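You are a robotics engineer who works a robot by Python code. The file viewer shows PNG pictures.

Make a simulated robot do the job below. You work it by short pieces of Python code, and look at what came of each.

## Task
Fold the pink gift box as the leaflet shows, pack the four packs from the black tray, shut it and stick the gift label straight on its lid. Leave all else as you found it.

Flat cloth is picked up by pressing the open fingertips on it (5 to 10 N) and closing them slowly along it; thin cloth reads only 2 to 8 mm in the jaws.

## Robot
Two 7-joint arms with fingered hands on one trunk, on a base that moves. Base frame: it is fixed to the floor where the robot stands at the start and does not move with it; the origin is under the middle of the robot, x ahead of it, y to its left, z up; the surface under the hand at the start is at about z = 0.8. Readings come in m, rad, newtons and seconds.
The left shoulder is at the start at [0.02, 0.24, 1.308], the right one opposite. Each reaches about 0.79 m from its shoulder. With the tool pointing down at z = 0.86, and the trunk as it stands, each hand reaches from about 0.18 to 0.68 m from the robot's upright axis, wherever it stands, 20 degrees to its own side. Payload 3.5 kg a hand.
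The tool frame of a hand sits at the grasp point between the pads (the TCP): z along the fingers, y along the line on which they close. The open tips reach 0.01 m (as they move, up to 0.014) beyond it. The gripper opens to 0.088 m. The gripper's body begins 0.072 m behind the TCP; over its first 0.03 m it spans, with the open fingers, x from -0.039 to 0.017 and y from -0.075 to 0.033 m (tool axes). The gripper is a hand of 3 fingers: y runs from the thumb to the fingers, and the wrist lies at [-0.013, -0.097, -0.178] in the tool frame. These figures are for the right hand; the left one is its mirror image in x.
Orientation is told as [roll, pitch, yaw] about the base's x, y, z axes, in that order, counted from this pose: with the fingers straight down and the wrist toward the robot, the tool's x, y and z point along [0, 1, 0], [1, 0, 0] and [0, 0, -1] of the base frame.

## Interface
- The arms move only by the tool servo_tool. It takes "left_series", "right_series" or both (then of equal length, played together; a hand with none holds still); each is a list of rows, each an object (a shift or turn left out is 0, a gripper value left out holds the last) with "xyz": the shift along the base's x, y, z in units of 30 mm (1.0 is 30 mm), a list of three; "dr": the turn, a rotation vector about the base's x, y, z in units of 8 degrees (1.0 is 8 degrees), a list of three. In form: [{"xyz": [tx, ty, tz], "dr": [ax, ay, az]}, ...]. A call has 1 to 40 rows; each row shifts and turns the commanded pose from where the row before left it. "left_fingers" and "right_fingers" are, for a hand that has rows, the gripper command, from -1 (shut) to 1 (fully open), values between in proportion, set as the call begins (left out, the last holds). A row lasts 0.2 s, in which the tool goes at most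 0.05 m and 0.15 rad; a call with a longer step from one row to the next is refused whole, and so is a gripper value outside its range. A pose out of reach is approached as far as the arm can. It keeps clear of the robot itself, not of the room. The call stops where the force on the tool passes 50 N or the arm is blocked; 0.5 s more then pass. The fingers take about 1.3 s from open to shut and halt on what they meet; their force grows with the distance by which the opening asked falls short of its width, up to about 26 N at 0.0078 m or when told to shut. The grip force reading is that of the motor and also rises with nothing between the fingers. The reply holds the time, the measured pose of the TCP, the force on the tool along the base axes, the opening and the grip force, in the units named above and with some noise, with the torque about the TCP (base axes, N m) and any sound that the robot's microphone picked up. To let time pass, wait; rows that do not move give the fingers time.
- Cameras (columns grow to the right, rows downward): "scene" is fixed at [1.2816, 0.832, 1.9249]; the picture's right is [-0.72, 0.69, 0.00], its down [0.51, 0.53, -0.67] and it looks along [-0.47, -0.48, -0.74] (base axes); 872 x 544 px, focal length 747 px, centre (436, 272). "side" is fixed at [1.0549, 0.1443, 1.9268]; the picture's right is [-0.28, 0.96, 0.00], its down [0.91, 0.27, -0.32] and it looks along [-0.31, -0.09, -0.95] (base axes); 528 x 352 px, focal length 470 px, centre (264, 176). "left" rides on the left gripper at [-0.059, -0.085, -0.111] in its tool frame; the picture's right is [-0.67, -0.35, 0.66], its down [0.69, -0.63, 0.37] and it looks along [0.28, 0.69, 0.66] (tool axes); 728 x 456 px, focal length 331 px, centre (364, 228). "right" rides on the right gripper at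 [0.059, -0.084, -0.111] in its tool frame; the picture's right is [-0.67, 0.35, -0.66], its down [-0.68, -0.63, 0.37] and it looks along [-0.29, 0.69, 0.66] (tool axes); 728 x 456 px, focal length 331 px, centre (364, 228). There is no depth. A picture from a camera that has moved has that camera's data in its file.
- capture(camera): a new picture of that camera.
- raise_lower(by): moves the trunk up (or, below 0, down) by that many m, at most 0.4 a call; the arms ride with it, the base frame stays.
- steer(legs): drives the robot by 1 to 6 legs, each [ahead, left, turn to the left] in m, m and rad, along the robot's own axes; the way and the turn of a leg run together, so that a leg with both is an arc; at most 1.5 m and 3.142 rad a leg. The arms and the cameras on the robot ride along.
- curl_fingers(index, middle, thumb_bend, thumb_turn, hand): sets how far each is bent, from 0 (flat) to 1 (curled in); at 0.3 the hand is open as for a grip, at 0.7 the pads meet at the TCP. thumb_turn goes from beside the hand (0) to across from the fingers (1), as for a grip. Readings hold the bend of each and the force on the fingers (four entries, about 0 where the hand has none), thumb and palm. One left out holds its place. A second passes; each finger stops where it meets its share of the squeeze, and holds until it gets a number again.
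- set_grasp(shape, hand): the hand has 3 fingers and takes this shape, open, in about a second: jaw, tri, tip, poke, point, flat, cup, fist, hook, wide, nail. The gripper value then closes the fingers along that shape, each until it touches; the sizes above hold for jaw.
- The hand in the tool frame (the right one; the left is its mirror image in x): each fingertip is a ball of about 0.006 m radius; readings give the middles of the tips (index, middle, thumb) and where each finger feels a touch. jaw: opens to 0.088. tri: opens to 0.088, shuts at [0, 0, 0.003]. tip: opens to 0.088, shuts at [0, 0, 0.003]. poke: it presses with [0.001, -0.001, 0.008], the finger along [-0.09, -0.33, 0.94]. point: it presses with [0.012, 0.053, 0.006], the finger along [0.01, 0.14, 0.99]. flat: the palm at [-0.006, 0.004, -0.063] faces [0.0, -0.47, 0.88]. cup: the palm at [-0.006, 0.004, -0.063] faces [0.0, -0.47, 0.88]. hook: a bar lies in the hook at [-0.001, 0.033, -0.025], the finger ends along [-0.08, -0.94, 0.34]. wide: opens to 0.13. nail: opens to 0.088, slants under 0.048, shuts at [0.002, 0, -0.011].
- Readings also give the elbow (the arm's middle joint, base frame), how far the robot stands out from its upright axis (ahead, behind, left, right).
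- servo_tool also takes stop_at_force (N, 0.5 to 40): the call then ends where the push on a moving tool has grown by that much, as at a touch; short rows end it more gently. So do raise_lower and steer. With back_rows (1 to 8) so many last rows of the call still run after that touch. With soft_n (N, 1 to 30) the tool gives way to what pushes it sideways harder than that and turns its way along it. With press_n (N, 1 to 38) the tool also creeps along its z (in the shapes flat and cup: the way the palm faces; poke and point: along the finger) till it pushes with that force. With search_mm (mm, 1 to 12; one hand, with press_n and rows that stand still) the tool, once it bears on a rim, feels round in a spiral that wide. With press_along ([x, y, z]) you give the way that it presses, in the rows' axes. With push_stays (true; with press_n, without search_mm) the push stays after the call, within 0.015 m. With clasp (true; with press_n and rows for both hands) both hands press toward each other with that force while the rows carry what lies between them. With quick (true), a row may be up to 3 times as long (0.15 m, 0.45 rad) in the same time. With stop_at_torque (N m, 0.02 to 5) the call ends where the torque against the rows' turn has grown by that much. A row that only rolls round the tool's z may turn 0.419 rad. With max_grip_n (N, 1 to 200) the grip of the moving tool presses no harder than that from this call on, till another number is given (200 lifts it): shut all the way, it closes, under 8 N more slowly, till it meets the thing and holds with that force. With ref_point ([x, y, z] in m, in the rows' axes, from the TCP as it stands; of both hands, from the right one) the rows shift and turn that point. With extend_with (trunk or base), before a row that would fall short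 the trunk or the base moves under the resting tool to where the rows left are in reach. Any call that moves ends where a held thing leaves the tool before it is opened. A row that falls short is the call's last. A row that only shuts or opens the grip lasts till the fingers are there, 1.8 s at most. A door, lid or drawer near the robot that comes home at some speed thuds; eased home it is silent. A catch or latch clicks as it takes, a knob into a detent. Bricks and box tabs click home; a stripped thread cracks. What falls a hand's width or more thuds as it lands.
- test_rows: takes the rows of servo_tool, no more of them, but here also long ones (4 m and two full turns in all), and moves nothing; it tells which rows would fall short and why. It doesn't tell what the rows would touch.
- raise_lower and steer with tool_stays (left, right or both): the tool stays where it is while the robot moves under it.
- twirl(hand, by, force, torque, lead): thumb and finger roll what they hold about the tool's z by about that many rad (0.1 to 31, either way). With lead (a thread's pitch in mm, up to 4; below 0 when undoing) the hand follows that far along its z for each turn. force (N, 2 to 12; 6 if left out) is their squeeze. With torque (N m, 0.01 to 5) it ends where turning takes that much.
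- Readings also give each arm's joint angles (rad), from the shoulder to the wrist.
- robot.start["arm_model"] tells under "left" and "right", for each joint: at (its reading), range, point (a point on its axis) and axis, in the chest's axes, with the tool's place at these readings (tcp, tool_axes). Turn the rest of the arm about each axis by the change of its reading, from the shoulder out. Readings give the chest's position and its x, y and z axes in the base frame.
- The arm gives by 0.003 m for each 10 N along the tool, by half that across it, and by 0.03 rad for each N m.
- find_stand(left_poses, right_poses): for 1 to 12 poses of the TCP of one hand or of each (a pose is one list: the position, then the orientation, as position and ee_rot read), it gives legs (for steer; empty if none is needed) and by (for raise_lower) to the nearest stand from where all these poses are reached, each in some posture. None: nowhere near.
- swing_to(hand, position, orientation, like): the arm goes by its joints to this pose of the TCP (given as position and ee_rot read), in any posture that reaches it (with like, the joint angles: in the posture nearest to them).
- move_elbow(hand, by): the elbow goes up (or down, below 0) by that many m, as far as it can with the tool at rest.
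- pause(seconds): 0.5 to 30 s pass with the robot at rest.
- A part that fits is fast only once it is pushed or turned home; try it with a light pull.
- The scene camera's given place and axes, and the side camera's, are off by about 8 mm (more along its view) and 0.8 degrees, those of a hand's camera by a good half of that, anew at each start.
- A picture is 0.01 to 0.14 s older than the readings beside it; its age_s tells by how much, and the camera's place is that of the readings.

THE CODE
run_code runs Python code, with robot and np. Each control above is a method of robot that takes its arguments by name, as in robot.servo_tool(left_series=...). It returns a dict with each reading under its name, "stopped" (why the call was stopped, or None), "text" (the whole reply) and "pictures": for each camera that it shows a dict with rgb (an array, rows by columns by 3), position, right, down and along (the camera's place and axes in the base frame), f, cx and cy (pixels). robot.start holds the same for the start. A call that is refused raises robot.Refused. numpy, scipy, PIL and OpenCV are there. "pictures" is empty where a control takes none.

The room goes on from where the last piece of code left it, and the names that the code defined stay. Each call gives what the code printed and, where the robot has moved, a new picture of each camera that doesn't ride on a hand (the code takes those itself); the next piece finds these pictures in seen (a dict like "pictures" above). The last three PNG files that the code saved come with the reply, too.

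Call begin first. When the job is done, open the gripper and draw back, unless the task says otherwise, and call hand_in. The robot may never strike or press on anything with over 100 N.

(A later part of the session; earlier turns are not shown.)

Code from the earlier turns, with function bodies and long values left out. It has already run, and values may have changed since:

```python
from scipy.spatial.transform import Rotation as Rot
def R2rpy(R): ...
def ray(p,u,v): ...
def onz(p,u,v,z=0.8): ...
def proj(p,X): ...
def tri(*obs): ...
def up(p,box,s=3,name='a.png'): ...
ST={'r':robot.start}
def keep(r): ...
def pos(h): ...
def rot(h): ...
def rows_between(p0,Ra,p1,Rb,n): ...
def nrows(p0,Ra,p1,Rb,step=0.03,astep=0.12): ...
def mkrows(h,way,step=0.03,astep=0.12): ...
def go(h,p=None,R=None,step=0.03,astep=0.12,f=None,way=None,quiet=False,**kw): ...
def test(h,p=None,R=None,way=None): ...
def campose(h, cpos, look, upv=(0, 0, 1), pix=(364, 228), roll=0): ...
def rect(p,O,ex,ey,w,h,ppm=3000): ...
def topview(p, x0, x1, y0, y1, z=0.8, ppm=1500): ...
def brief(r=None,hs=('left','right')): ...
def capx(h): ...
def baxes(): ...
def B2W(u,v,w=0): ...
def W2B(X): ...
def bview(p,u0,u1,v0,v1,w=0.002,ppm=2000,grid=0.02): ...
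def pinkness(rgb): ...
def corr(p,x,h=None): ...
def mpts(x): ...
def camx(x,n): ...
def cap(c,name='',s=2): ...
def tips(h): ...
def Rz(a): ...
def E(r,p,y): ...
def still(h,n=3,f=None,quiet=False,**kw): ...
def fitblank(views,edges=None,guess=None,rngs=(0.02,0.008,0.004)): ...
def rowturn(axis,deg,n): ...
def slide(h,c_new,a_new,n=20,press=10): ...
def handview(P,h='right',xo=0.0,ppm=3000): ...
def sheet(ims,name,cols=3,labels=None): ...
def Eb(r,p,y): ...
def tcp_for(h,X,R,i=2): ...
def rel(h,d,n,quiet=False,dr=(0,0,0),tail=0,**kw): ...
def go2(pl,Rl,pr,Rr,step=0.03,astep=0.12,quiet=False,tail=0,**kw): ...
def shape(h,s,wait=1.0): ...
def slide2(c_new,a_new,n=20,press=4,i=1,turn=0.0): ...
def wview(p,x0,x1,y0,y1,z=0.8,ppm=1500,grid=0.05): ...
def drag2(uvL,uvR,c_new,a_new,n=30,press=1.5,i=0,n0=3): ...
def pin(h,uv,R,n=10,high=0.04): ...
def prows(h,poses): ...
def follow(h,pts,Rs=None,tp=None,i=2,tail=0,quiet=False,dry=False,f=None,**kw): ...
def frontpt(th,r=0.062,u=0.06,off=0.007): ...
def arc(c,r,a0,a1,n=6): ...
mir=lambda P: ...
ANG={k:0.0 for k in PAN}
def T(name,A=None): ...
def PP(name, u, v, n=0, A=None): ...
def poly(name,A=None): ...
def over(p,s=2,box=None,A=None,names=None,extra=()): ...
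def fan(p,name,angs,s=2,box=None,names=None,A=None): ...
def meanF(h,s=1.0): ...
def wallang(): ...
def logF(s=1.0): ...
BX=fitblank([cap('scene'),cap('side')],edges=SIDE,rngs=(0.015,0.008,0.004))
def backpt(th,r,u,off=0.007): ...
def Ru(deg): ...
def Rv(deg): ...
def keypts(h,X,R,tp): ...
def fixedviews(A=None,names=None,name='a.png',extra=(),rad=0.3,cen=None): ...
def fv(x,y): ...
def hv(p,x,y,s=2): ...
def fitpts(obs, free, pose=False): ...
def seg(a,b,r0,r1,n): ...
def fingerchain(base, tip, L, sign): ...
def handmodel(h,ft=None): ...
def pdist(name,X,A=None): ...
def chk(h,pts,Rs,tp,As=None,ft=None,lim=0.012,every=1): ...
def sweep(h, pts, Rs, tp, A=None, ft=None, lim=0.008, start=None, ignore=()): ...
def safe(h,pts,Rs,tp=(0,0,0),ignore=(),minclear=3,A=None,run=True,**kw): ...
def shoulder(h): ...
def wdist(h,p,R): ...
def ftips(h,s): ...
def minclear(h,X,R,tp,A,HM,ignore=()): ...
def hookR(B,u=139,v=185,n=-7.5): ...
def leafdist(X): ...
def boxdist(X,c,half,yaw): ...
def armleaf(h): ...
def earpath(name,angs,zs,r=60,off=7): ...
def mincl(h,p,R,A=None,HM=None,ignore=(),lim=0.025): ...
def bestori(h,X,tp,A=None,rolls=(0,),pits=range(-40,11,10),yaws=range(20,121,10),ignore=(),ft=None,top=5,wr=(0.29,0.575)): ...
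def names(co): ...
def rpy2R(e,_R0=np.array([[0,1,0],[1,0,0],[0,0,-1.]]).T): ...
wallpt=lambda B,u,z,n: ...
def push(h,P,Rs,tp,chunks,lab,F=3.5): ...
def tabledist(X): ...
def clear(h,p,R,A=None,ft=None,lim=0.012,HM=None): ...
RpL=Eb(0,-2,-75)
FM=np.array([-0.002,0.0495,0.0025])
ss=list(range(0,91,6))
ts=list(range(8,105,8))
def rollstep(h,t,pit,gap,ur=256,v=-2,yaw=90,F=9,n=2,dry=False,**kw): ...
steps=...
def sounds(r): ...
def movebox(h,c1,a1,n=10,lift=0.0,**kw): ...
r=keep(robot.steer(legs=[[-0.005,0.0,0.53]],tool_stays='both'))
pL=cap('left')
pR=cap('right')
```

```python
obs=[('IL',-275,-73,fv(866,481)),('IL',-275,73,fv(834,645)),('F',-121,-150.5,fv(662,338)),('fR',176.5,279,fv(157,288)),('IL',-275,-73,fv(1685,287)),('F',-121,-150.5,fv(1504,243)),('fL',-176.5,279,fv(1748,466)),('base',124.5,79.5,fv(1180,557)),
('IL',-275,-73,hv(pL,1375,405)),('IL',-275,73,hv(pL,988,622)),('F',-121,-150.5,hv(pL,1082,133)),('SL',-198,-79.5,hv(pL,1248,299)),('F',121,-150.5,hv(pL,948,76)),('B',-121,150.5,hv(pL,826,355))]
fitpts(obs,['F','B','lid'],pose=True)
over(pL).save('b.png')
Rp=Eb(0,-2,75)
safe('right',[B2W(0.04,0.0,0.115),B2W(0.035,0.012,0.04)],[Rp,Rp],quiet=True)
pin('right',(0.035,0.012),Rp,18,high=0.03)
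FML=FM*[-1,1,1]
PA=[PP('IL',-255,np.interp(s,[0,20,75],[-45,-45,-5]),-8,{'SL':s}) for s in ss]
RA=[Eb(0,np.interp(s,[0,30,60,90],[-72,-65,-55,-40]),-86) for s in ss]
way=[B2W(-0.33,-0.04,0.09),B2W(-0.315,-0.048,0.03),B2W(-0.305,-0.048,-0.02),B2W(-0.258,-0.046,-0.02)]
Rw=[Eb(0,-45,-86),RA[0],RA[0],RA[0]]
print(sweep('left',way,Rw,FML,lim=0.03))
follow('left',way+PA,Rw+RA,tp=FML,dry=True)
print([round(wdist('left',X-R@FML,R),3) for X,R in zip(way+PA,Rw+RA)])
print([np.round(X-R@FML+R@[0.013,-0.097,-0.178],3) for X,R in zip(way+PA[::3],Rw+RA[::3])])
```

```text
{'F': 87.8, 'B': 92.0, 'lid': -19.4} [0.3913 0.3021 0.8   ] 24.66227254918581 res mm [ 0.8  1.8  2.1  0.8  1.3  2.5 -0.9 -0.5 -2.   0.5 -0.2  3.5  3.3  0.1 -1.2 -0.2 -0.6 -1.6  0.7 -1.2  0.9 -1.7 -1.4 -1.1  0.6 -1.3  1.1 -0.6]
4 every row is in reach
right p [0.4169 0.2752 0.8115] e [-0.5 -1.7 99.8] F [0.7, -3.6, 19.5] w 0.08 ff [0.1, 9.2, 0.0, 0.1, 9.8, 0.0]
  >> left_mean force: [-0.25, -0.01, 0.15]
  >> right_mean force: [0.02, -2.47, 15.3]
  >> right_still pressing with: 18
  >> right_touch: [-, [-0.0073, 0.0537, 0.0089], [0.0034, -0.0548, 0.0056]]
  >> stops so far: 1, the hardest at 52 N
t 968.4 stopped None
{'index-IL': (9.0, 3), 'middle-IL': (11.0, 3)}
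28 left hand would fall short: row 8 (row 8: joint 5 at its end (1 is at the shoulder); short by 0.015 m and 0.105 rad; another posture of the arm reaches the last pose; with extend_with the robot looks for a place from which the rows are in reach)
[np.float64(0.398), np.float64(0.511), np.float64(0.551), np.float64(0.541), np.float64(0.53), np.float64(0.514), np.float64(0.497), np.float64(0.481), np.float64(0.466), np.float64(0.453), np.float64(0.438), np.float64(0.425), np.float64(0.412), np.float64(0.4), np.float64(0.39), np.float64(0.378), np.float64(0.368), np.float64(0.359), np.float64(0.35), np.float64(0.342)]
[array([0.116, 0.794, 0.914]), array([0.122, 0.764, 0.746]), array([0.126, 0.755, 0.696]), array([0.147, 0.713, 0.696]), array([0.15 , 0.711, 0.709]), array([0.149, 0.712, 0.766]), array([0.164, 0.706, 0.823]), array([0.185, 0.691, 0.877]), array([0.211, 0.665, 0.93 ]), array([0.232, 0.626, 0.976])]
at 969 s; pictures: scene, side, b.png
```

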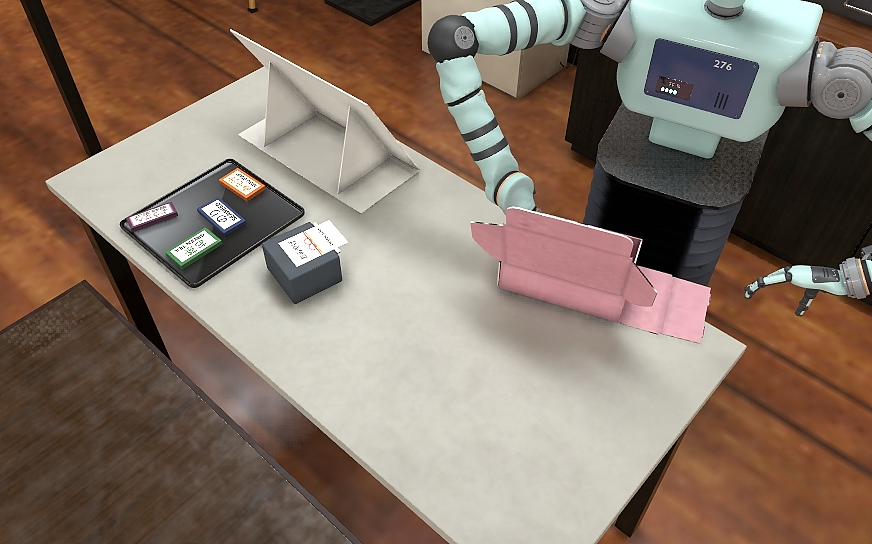

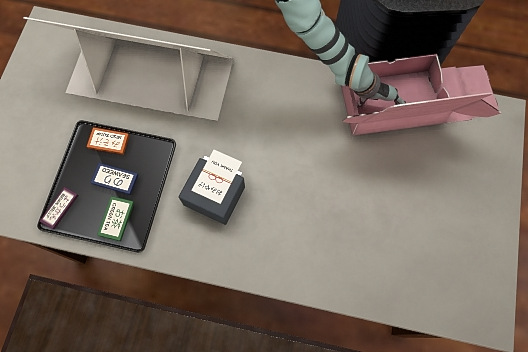

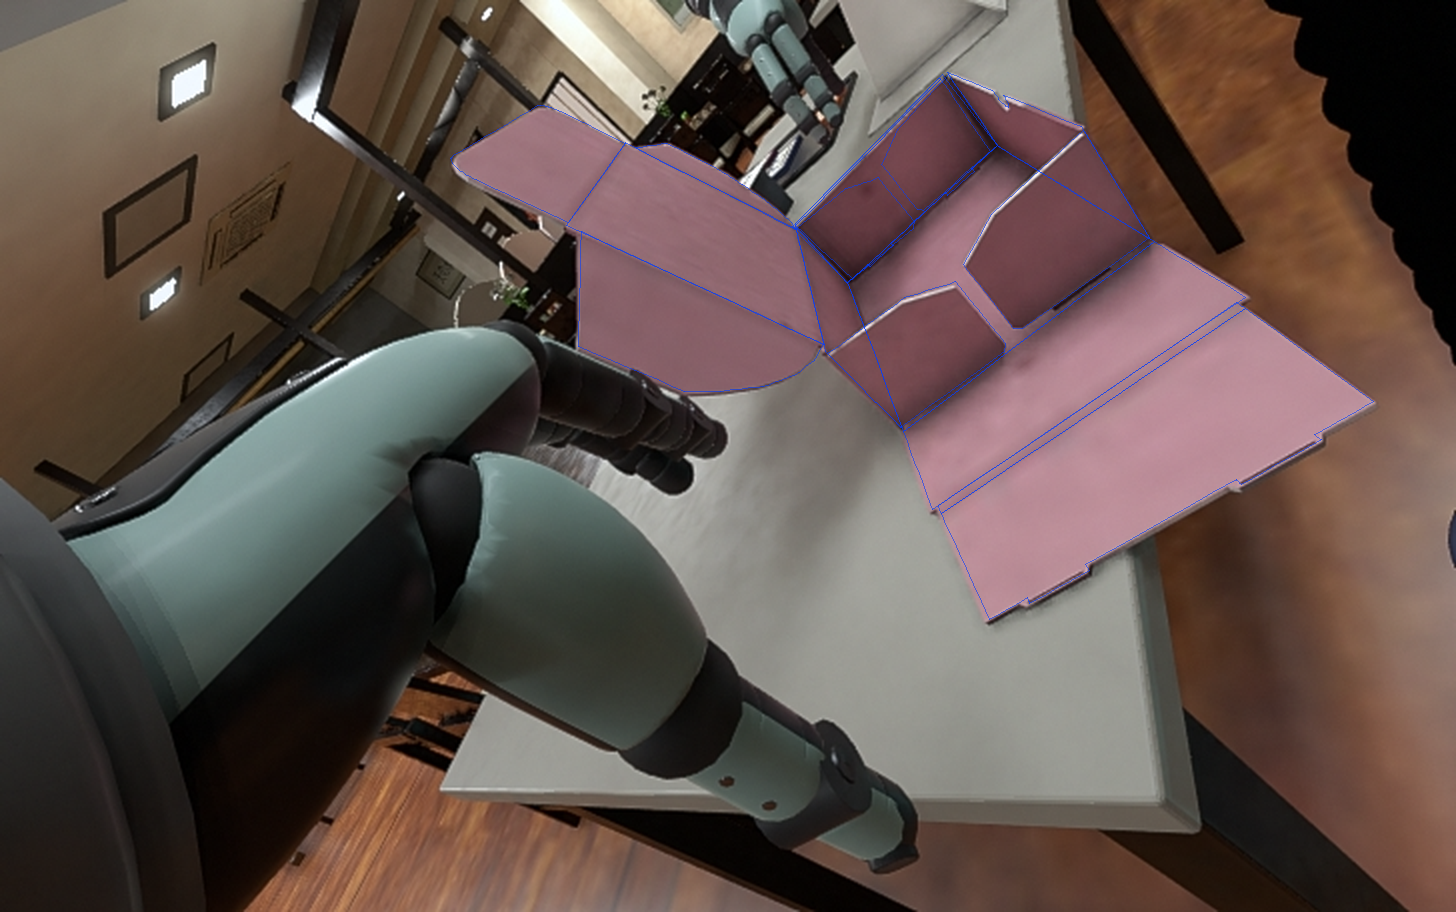

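```python
r=ST['r'];print(r['left_joint angles'],r['right_joint angles'],r['left_elbow'])
am=robot.start['arm_model']['left'];print([j['range'] for j in am['joints']] if 'joints' in am else am)
for yw,p0 in ((-86,-64),(-72,-72),(-72,-64),(-95,-70),(-60,-70)):
    RA=[Eb(0,np.interp(s,[0,30,60,90],[p0,-62,-55,-40]),np.interp(s,[0,60],[yw,-86])) for s in ss]
    Rw=[Eb(0,-45,yw),RA[0],RA[0],RA[0]]
    print(yw,p0,end=' ');follow('left',way+PA,Rw+RA,tp=FML,dry=True)
```

```text
[0.225, 1.14, -0.11, 1.967, 2.297, -1.265, -0.604] [1.641, 1.016, -2.236, 1.95, -0.023, 0.065, 1.25] [-0.0603, 0.8013, 1.0493]
{'at': [0.28466, -0.09215, 0.06161, 2.41536, 1.04039, -2.70701, 1.08559], 'range': [[-1.15192, 2.96706], [-0.40143, 2.56563], [-2.56563, 2.56563], [0.03491, 2.51327], [-2.86234, 2.86234], [-2.86234, 2.86234], [-3.00197, 3.00197]], 'point': [[0.0384, 0.1727, 0.0012], [0.044, 0.2399, 0.002], [0.0675, 0.2306, -0.0847], [0.1503, 0.2083, -0.2794], [0.2169, 0.2115, -0.2104], [0.3035, 0.2237, -0.0368], [0.3373, 0.2237, -0.0802]], 'axis': [[0.0004, -0.9553, -0.2957], [0.9595, -0.083, 0.2694], [-0.2606, 0.1028, 0.96], [-0.048, -0.9945, 0.0935], [-0.4454, -0.0624, -0.8931], [-0.9116, -0.4037, -0.0772], [-0.6153, -0.0002, 0.7883]], 'slides': [False, False, False, False, False, False, False], 'tcp': [0.4033, 0.211, -0.213], 'tool_axes': [[0.0001, 1.0, 0.0003], [0.9999, -0.0001, 0.017], [0.017, 0.0003, -0.9999]]}
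-86 -64 27 every row is in reach
-72 -72 28 every row is in reach
-72 -64 27 every row is in reach
-95 -70 28 left hand would fall short: row 7, 8 (row 7: joint 5 at its end (1 is at the shoulder); short by 0.013 m and 0.087 rad; another posture of the arm reaches the last pose; with extend_with the robot looks for a place from which the rows are in reach)
-60 -70 28 every row is in reach
at 972 s; pictures: scene, side
```

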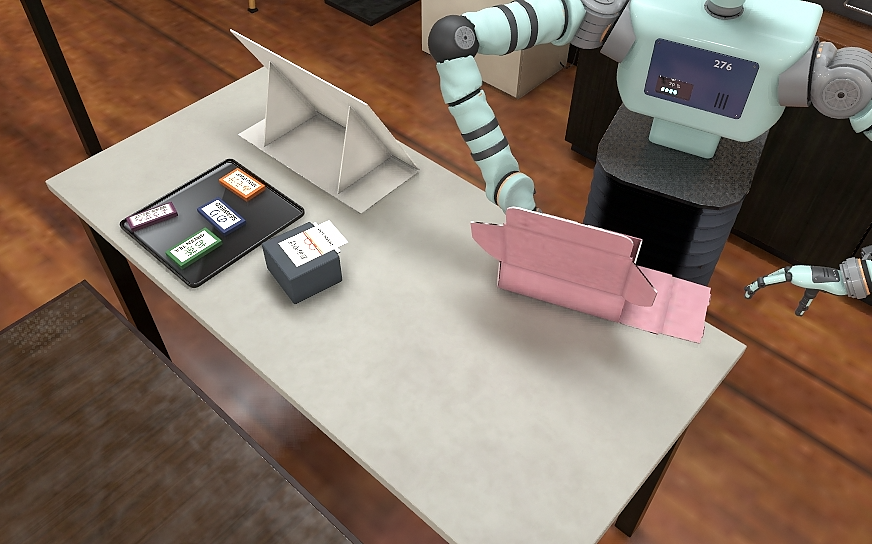

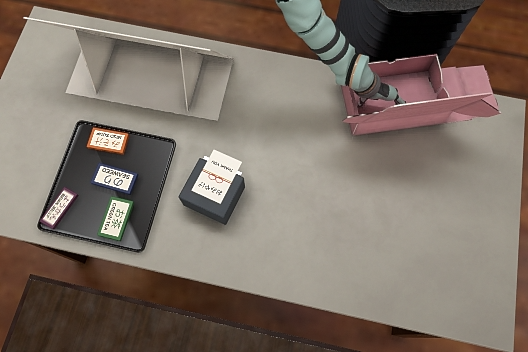

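```python
yw,p0=-76,-68
RA=[Eb(0,np.interp(s,[0,30,60,90],[p0,-62,-55,-40]),np.interp(s,[0,60],[yw,-86])) for s in ss]
Rw=[Eb(0,-45,yw),RA[0],RA[0],RA[0]]
way[2]=B2W(-0.305,-0.052,-0.022);way[3]=B2W(-0.257,-0.046,-0.022)
AB=[{'SL':91,'spL':t*0.55,'IL':t*0.45} for t in ts]
PB=[PP('IL',-257,-2,-8,A) for A in AB]
RB=[Eb(0,np.interp(t,[0,50,104],[-40,-20,0]),-88) for t in ts]
assert follow('left',way+PA+PB[:7]+[B2W(-0.068,0,0.08),B2W(-0.08,0,0.04),B2W(-0.11,0,0.025)],Rw+RA+RB[:7]+[Eb(0,-24,-90),Eb(0,-5,-90),Eb(0,0,-90)],tp=FML,dry=True)
safe('left',way[:2],Rw[:2],tp=FML,quiet=True)
safe('left',way[2:],Rw[2:],tp=FML,stop_at_force=5,quiet=True)
ok=push('left',PA,RA,FML,((0,2),(2,4),(4,9),(9,12),(12,16)),ss,F=6)
if ok: ok=push('left',PB,RB,FML,((0,2),(2,4),(4,7)),ts,F=7)
if ok: ANG.update(AB[6])
fixedviews(cen=B2W(0,0,0.05))
pL=cap('left');over(pL).save('b.png');pR=cap('right');over(pR).save('c.png')
```

```text
39 every row is in reach
7 every row is in reach
4 every row is in reach
6 [-254.5  -46.1    6.8] [ 1.  -1.1 -1.3] [0.0, 0.5, 0.0, 0.0, 0.1, 0.0] None False
18 [-250.5  -43.1   32.9] [0.7 0.5 0. ] [0.0, 0.8, 0.1, 0.0, 0.0, 0.1] None False
48 [-217.7  -24.    92.5] [-1.   0.5 -0.8] [1.1, 0.1, 0.1, 0.0, 0.0, 0.1] None False
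66 [-187.2  -13.5  117.3] [-0.6  1.7  0. ] [1.0, 0.1, 0.1, 0.1, 0.0, 0.0] None False
90 [-132.1   -3.4  131.7] [0.4 0.3 0.1] [0.5, 0.4, 0.1, 0.0, 0.0, 0.0] None False
16 [-113.6   -1.4  133.9] [-0.6  1.7  0.8] [0.1, 1.6, 0.1, 0.0, 0.1, 0.0] None False
32 [-99.   -2.4 129.4] [-0.8  2.4  1.3] [0.1, 2.3, 0.0, 0.0, 0.0, 0.1] None False
56 [-80.9  -1.8 115.5] [0.  1.2 0.6] [0.1, 1.8, 0.0, 0.1, 0.0, 0.0] None False
at 1001 s; pictures: scene, side, a.png, b.png, c.png
```

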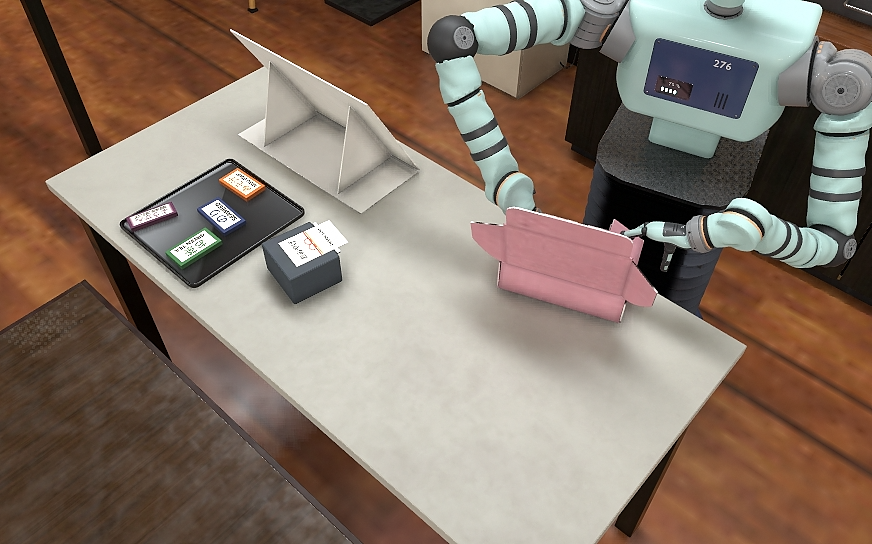

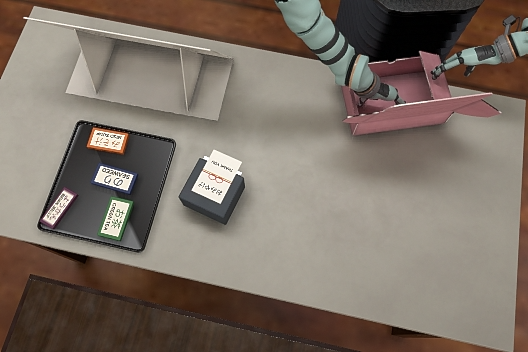

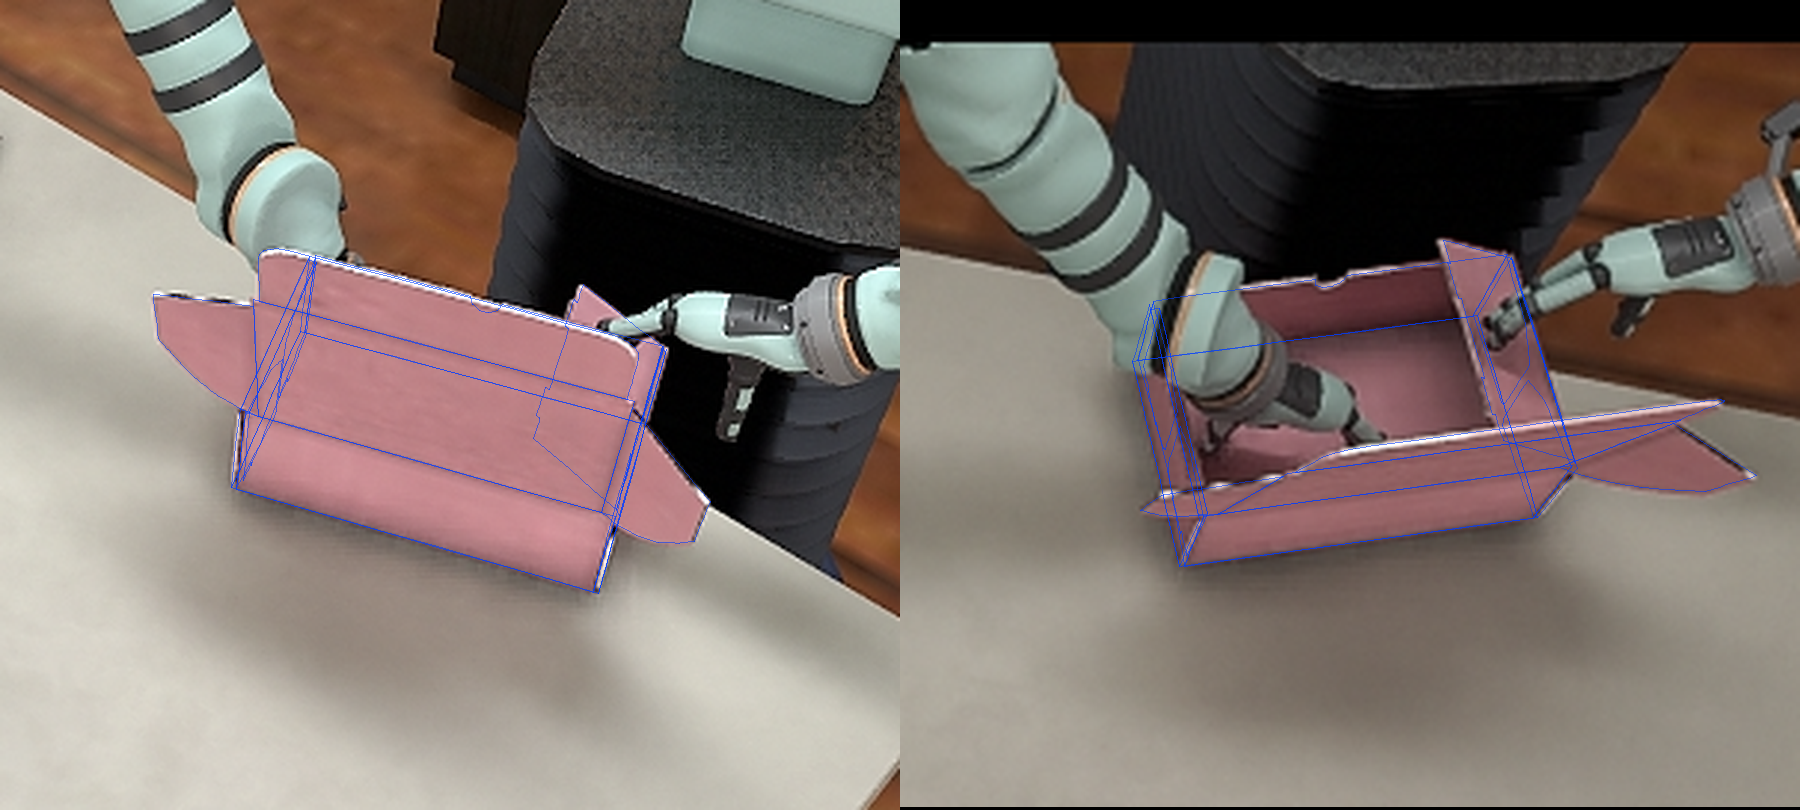

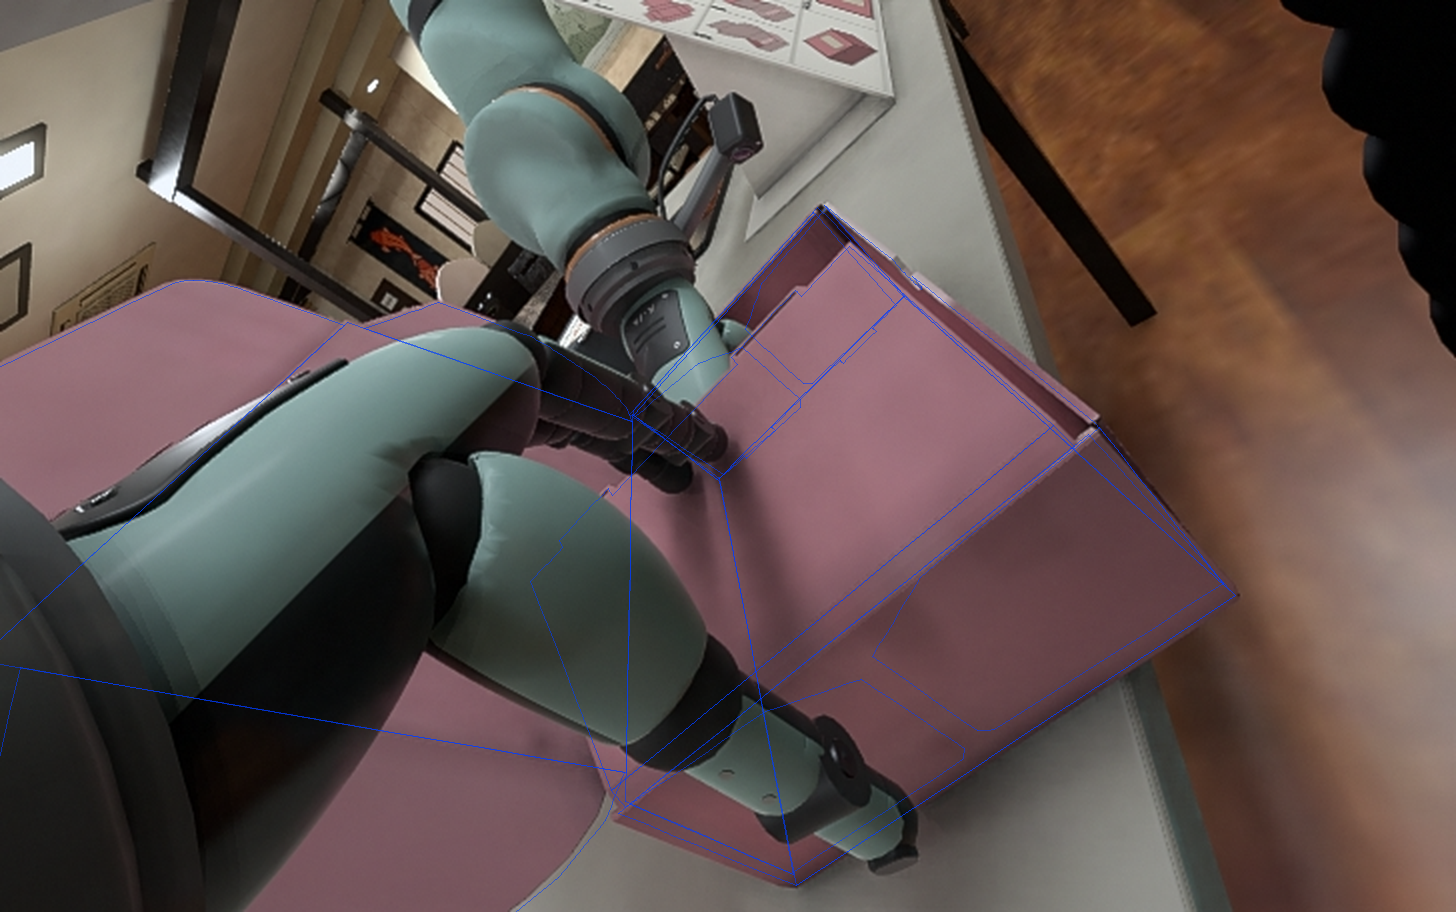

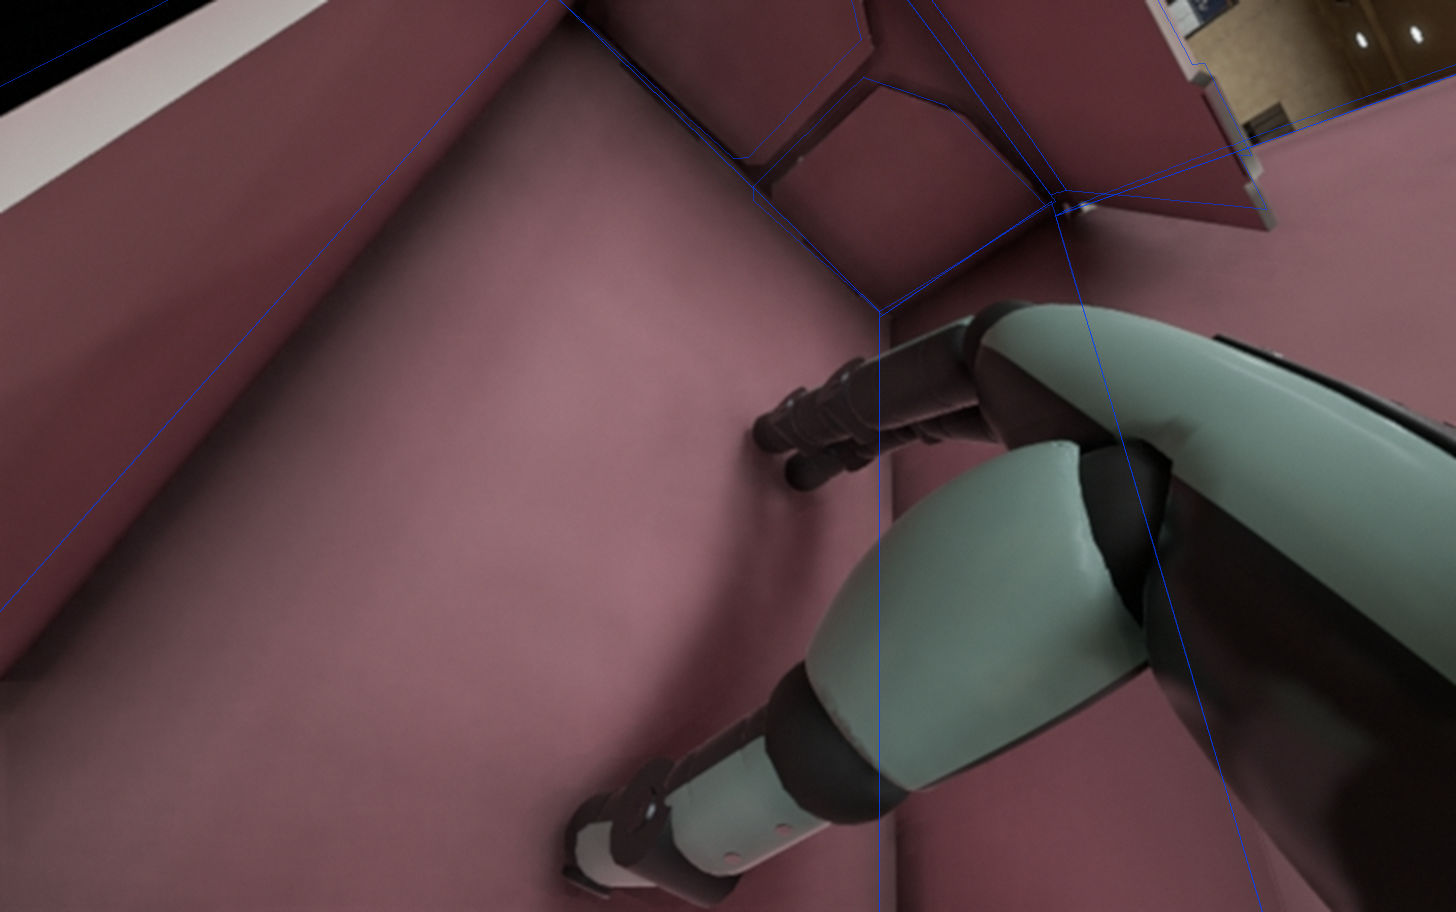

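```python
ok=True
for s_ in steps+[(144,-4,0.0),(152,-2,0.0),(159,0,0.0),(163,0,0.0)]:
    if not rollstep('left',*s_,F=7): ok=s_[0]>=159;break
if ok:
  for w in (0.019,0.014,0.009,0.002):
    r=still('left',5,f=2*w/0.088-1,quiet=True,soft_n=1.5)
    print(w,np.round(W2B(pos('left'))*1000,1),np.round(np.degrees(r['left_ee_rot']),1),r['left_mean force'],r['left_finger forces'],r['left_gripper_width'],r['stopped'],sounds(r))
pL=cap('left','b.png');pR=cap('right','c.png')
```

```text
64 [[-73.0, -9.0, 107.0], [-71.0, 6.0, 109.0], [-166.0, -4.0, 72.0]] [-0.4  1.6  1.8] [0.0, 1.4, 0.0, 0.1, 0.0, 0.0] 0.0873 None False []
72 [[-77.0, -11.0, 101.0], [-75.0, 3.0, 103.0], [-165.0, -5.0, 64.0]] [0.1 0.9 2.7] [0.3, 1.7, 0.0, 0.0, 0.0, 0.1] 0.08 None False []
80 [[-73.0, -8.0, 91.0], [-72.0, 6.0, 93.0], [-154.0, -3.0, 56.0]] [ 0.3 -0.4  2.3] [1.2, 0.3, 0.0, 0.0, 0.0, 0.0] 0.0778 None False []
88 [[-67.0, -9.0, 88.0], [-67.0, 5.0, 87.0], [-144.0, -3.0, 52.0]] [-0.8  0.1  1.8] [0.1, 1.7, 0.0, 0.0, 0.1, 0.0] 0.0717 None False []
96 [[-69.0, -8.0, 79.0], [-70.0, 7.0, 79.0], [-139.0, -4.0, 48.0]] [0.7 0.6 1.3] [0.2, 1.4, 0.0, 0.1, 0.0, 0.0] 0.0657 None False []
104 [[-70.0, -9.0, 72.0], [-70.0, 6.0, 73.0], [-132.0, -3.0, 48.0]] [-1.2  1.6 -0.4] [0.8, 1.0, 0.1, 0.0, 3.9, 0.1] 0.0545 stopped in row 2 (left hand): the force on the tool changed by as much as was asked; the commanded pose now lies on the row's line, as far along as the tool got False []
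at 1011 s; pictures: scene, side, b.png, c.png
```

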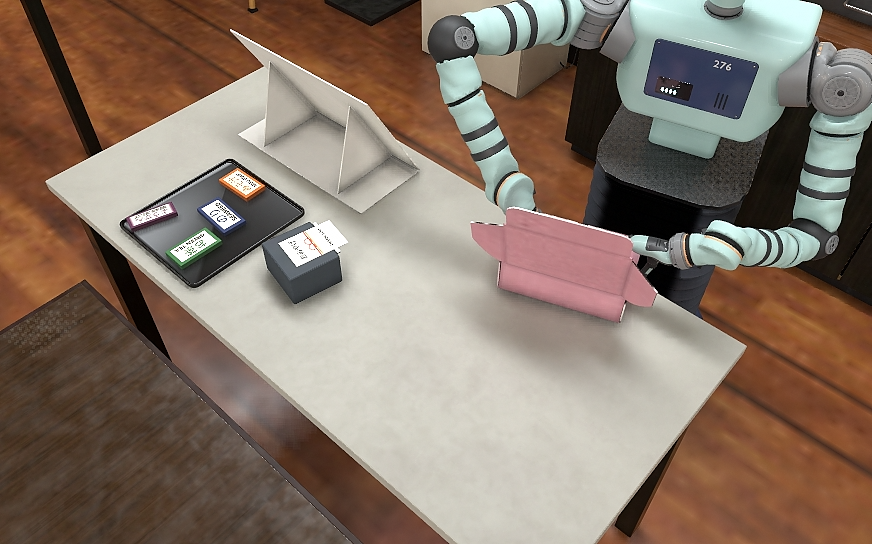

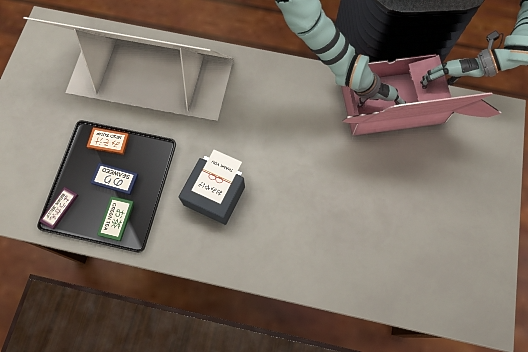

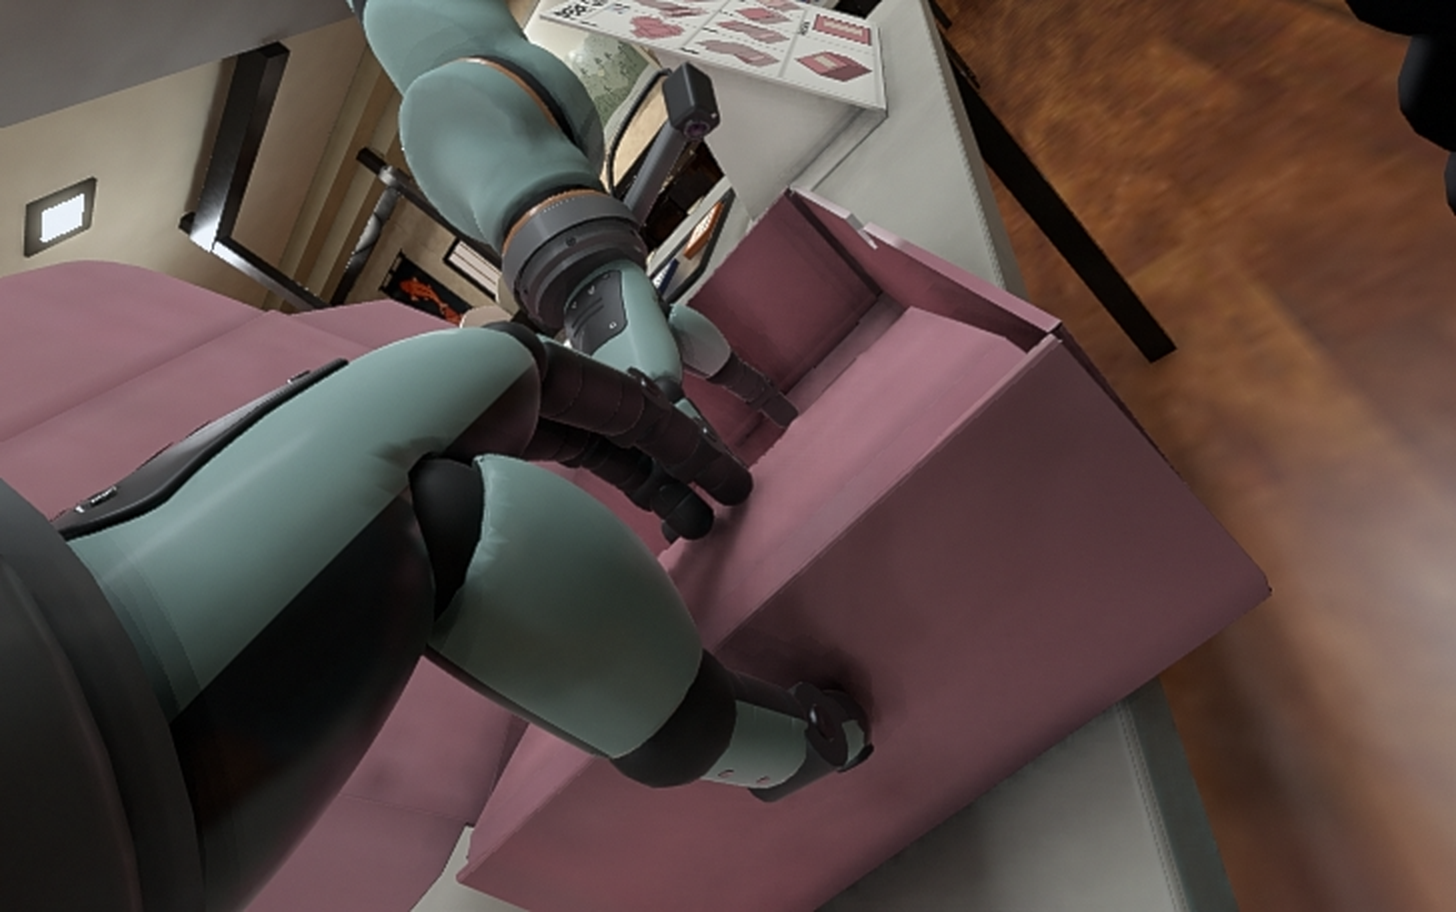

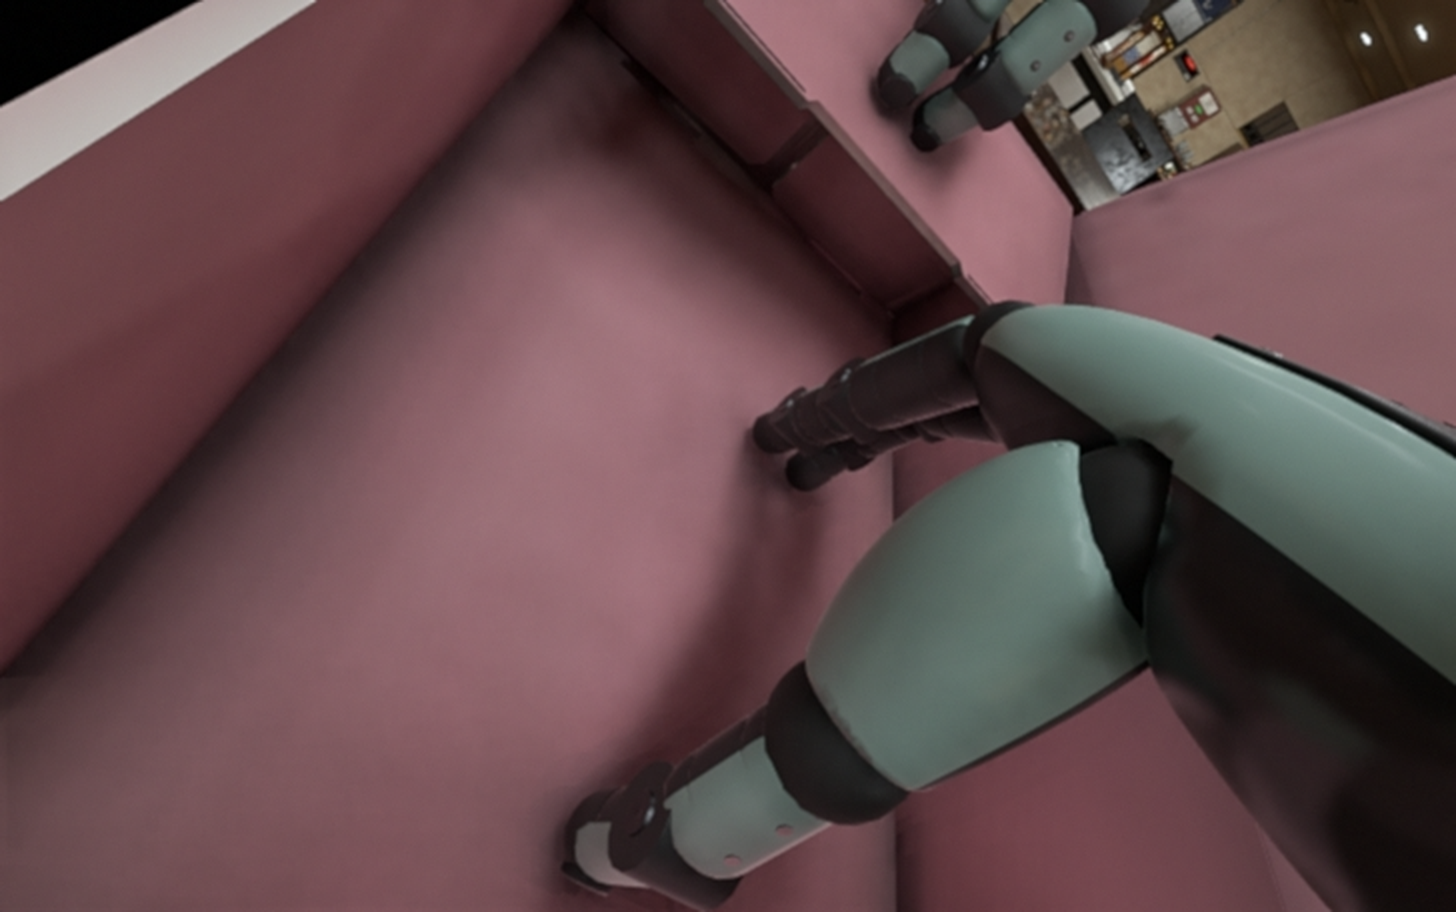

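```python
ok=True
for s_ in [(108,-19,0.005),(114,-16,0.005),(121,-13,0.005),(128,-9,0.005),(136,-6,0.004),(144,-4,0.004),(152,-2,0.004),(159,0,0.004),(163,0,0.004)]:
    if not rollstep('left',*s_,F=8): ok=s_[0]>=159;break
if ok:
  for w in (0.021,0.015,0.009,0.002):
    r=still('left',5,f=2*w/0.088-1,quiet=True,soft_n=1.5)
    print(w,np.round(W2B(pos('left'))*1000,1),np.round(np.degrees(r['left_ee_rot']),1),r['left_mean force'],r['left_finger forces'],r['left_gripper_width'],r['stopped'],sounds(r))
pL=cap('left','b.png');pR=cap('right','c.png')
```

```text
108 [[-66.0, -10.0, 67.0], [-66.0, 5.0, 68.0], [-138.0, -4.0, 43.0]] [ 0.1 -0.1  1.3] [0.3, 0.7, 0.0, 0.0, 0.0, 0.1] 0.0606 None False []
114 [[-69.0, -11.0, 64.0], [-69.0, 4.0, 64.0], [-138.0, -4.0, 45.0]] [0.5 0.4 0.9] [0.3, 1.2, 0.1, 0.0, 0.0, 0.0] 0.0582 None False []
121 [[-70.0, -9.0, 57.0], [-70.0, 5.0, 57.0], [-137.0, -4.0, 42.0]] [ 0.  -0.7  1.6] [0.0, 1.3, 0.1, 0.1, 0.0, 0.0] 0.0549 None False []
128 [[-73.0, -8.0, 51.0], [-74.0, 6.0, 51.0], [-137.0, -3.0, 42.0]] [0.9 0.  1.8] [0.2, 1.8, 0.1, 0.0, 0.1, 0.1] 0.0523 None False []
136 [[-75.0, -10.0, 45.0], [-75.0, 5.0, 45.0], [-136.0, -5.0, 39.0]] [ 0.3 -1.2  2. ] [0.8, 1.4, 0.0, 0.0, 0.1, 0.0] 0.0475 None False []
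144 [[-84.0, -9.0, 38.0], [-83.0, 5.0, 37.0], [-133.0, -4.0, 35.0]] [-0.2 -0.1  2.5] [2.0, 0.7, 0.0, 0.0, 2.6, 0.0] 0.0375 None False []
152 [[-86.0, -9.0, 31.0], [-84.0, 6.0, 30.0], [-136.0, -3.0, 30.0]] [ 0.  -1.3  2.4] [1.7, 0.7, 0.0, 0.0, 0.0, 0.0] 0.0372 None False []
159 [[-92.0, -10.0, 29.0], [-91.0, 4.0, 29.0], [-132.0, -5.0, 30.0]] [-0.2  1.   0.3] [2.0, 0.8, 0.0, 0.0, 4.0, 0.0] 0.0303 None False []
163 [[-96.0, -9.0, 27.0], [-96.0, 4.0, 26.0], [-133.0, -5.0, 27.0]] [ 0.9 -0.2  1.4] [1.9, 0.6, 0.0, 0.0, 1.7, 0.0] 0.0271 None False []
0.021 [-117.6   -4.1   29.2] [ -0.2   0.3 -64.9] [-0.92, 1.01, 0.64] [3.3, 1.3, 0.1, 0.1, 5.4, 0.1] 0.0234 None []
0.015 [-118.2   -4.4   30.7] [ -0.1   0.3 -64.9] [-1.19, 1.79, 0.76] [7.4, 3.1, 0.0, 0.0, 12.7, 0.0] 0.0179 None []
0.009 [-121.4   -4.3   28.4] [ -0.2   0.5 -64.9] [-2.25, 4.72, 0.33] [7.5, 2.0, 0.0, 0.1, 15.0, 0.0] 0.0138 None []
0.002 [-122.6   -3.3   29.1] [ -0.2   0.4 -64.6] [1.59, 2.9, 0.09] [17.3, 4.8, 0.0, 0.0, 22.2, 0.1] 0.0095 None []
at 1030 s; pictures: scene, side, b.png, c.png
```

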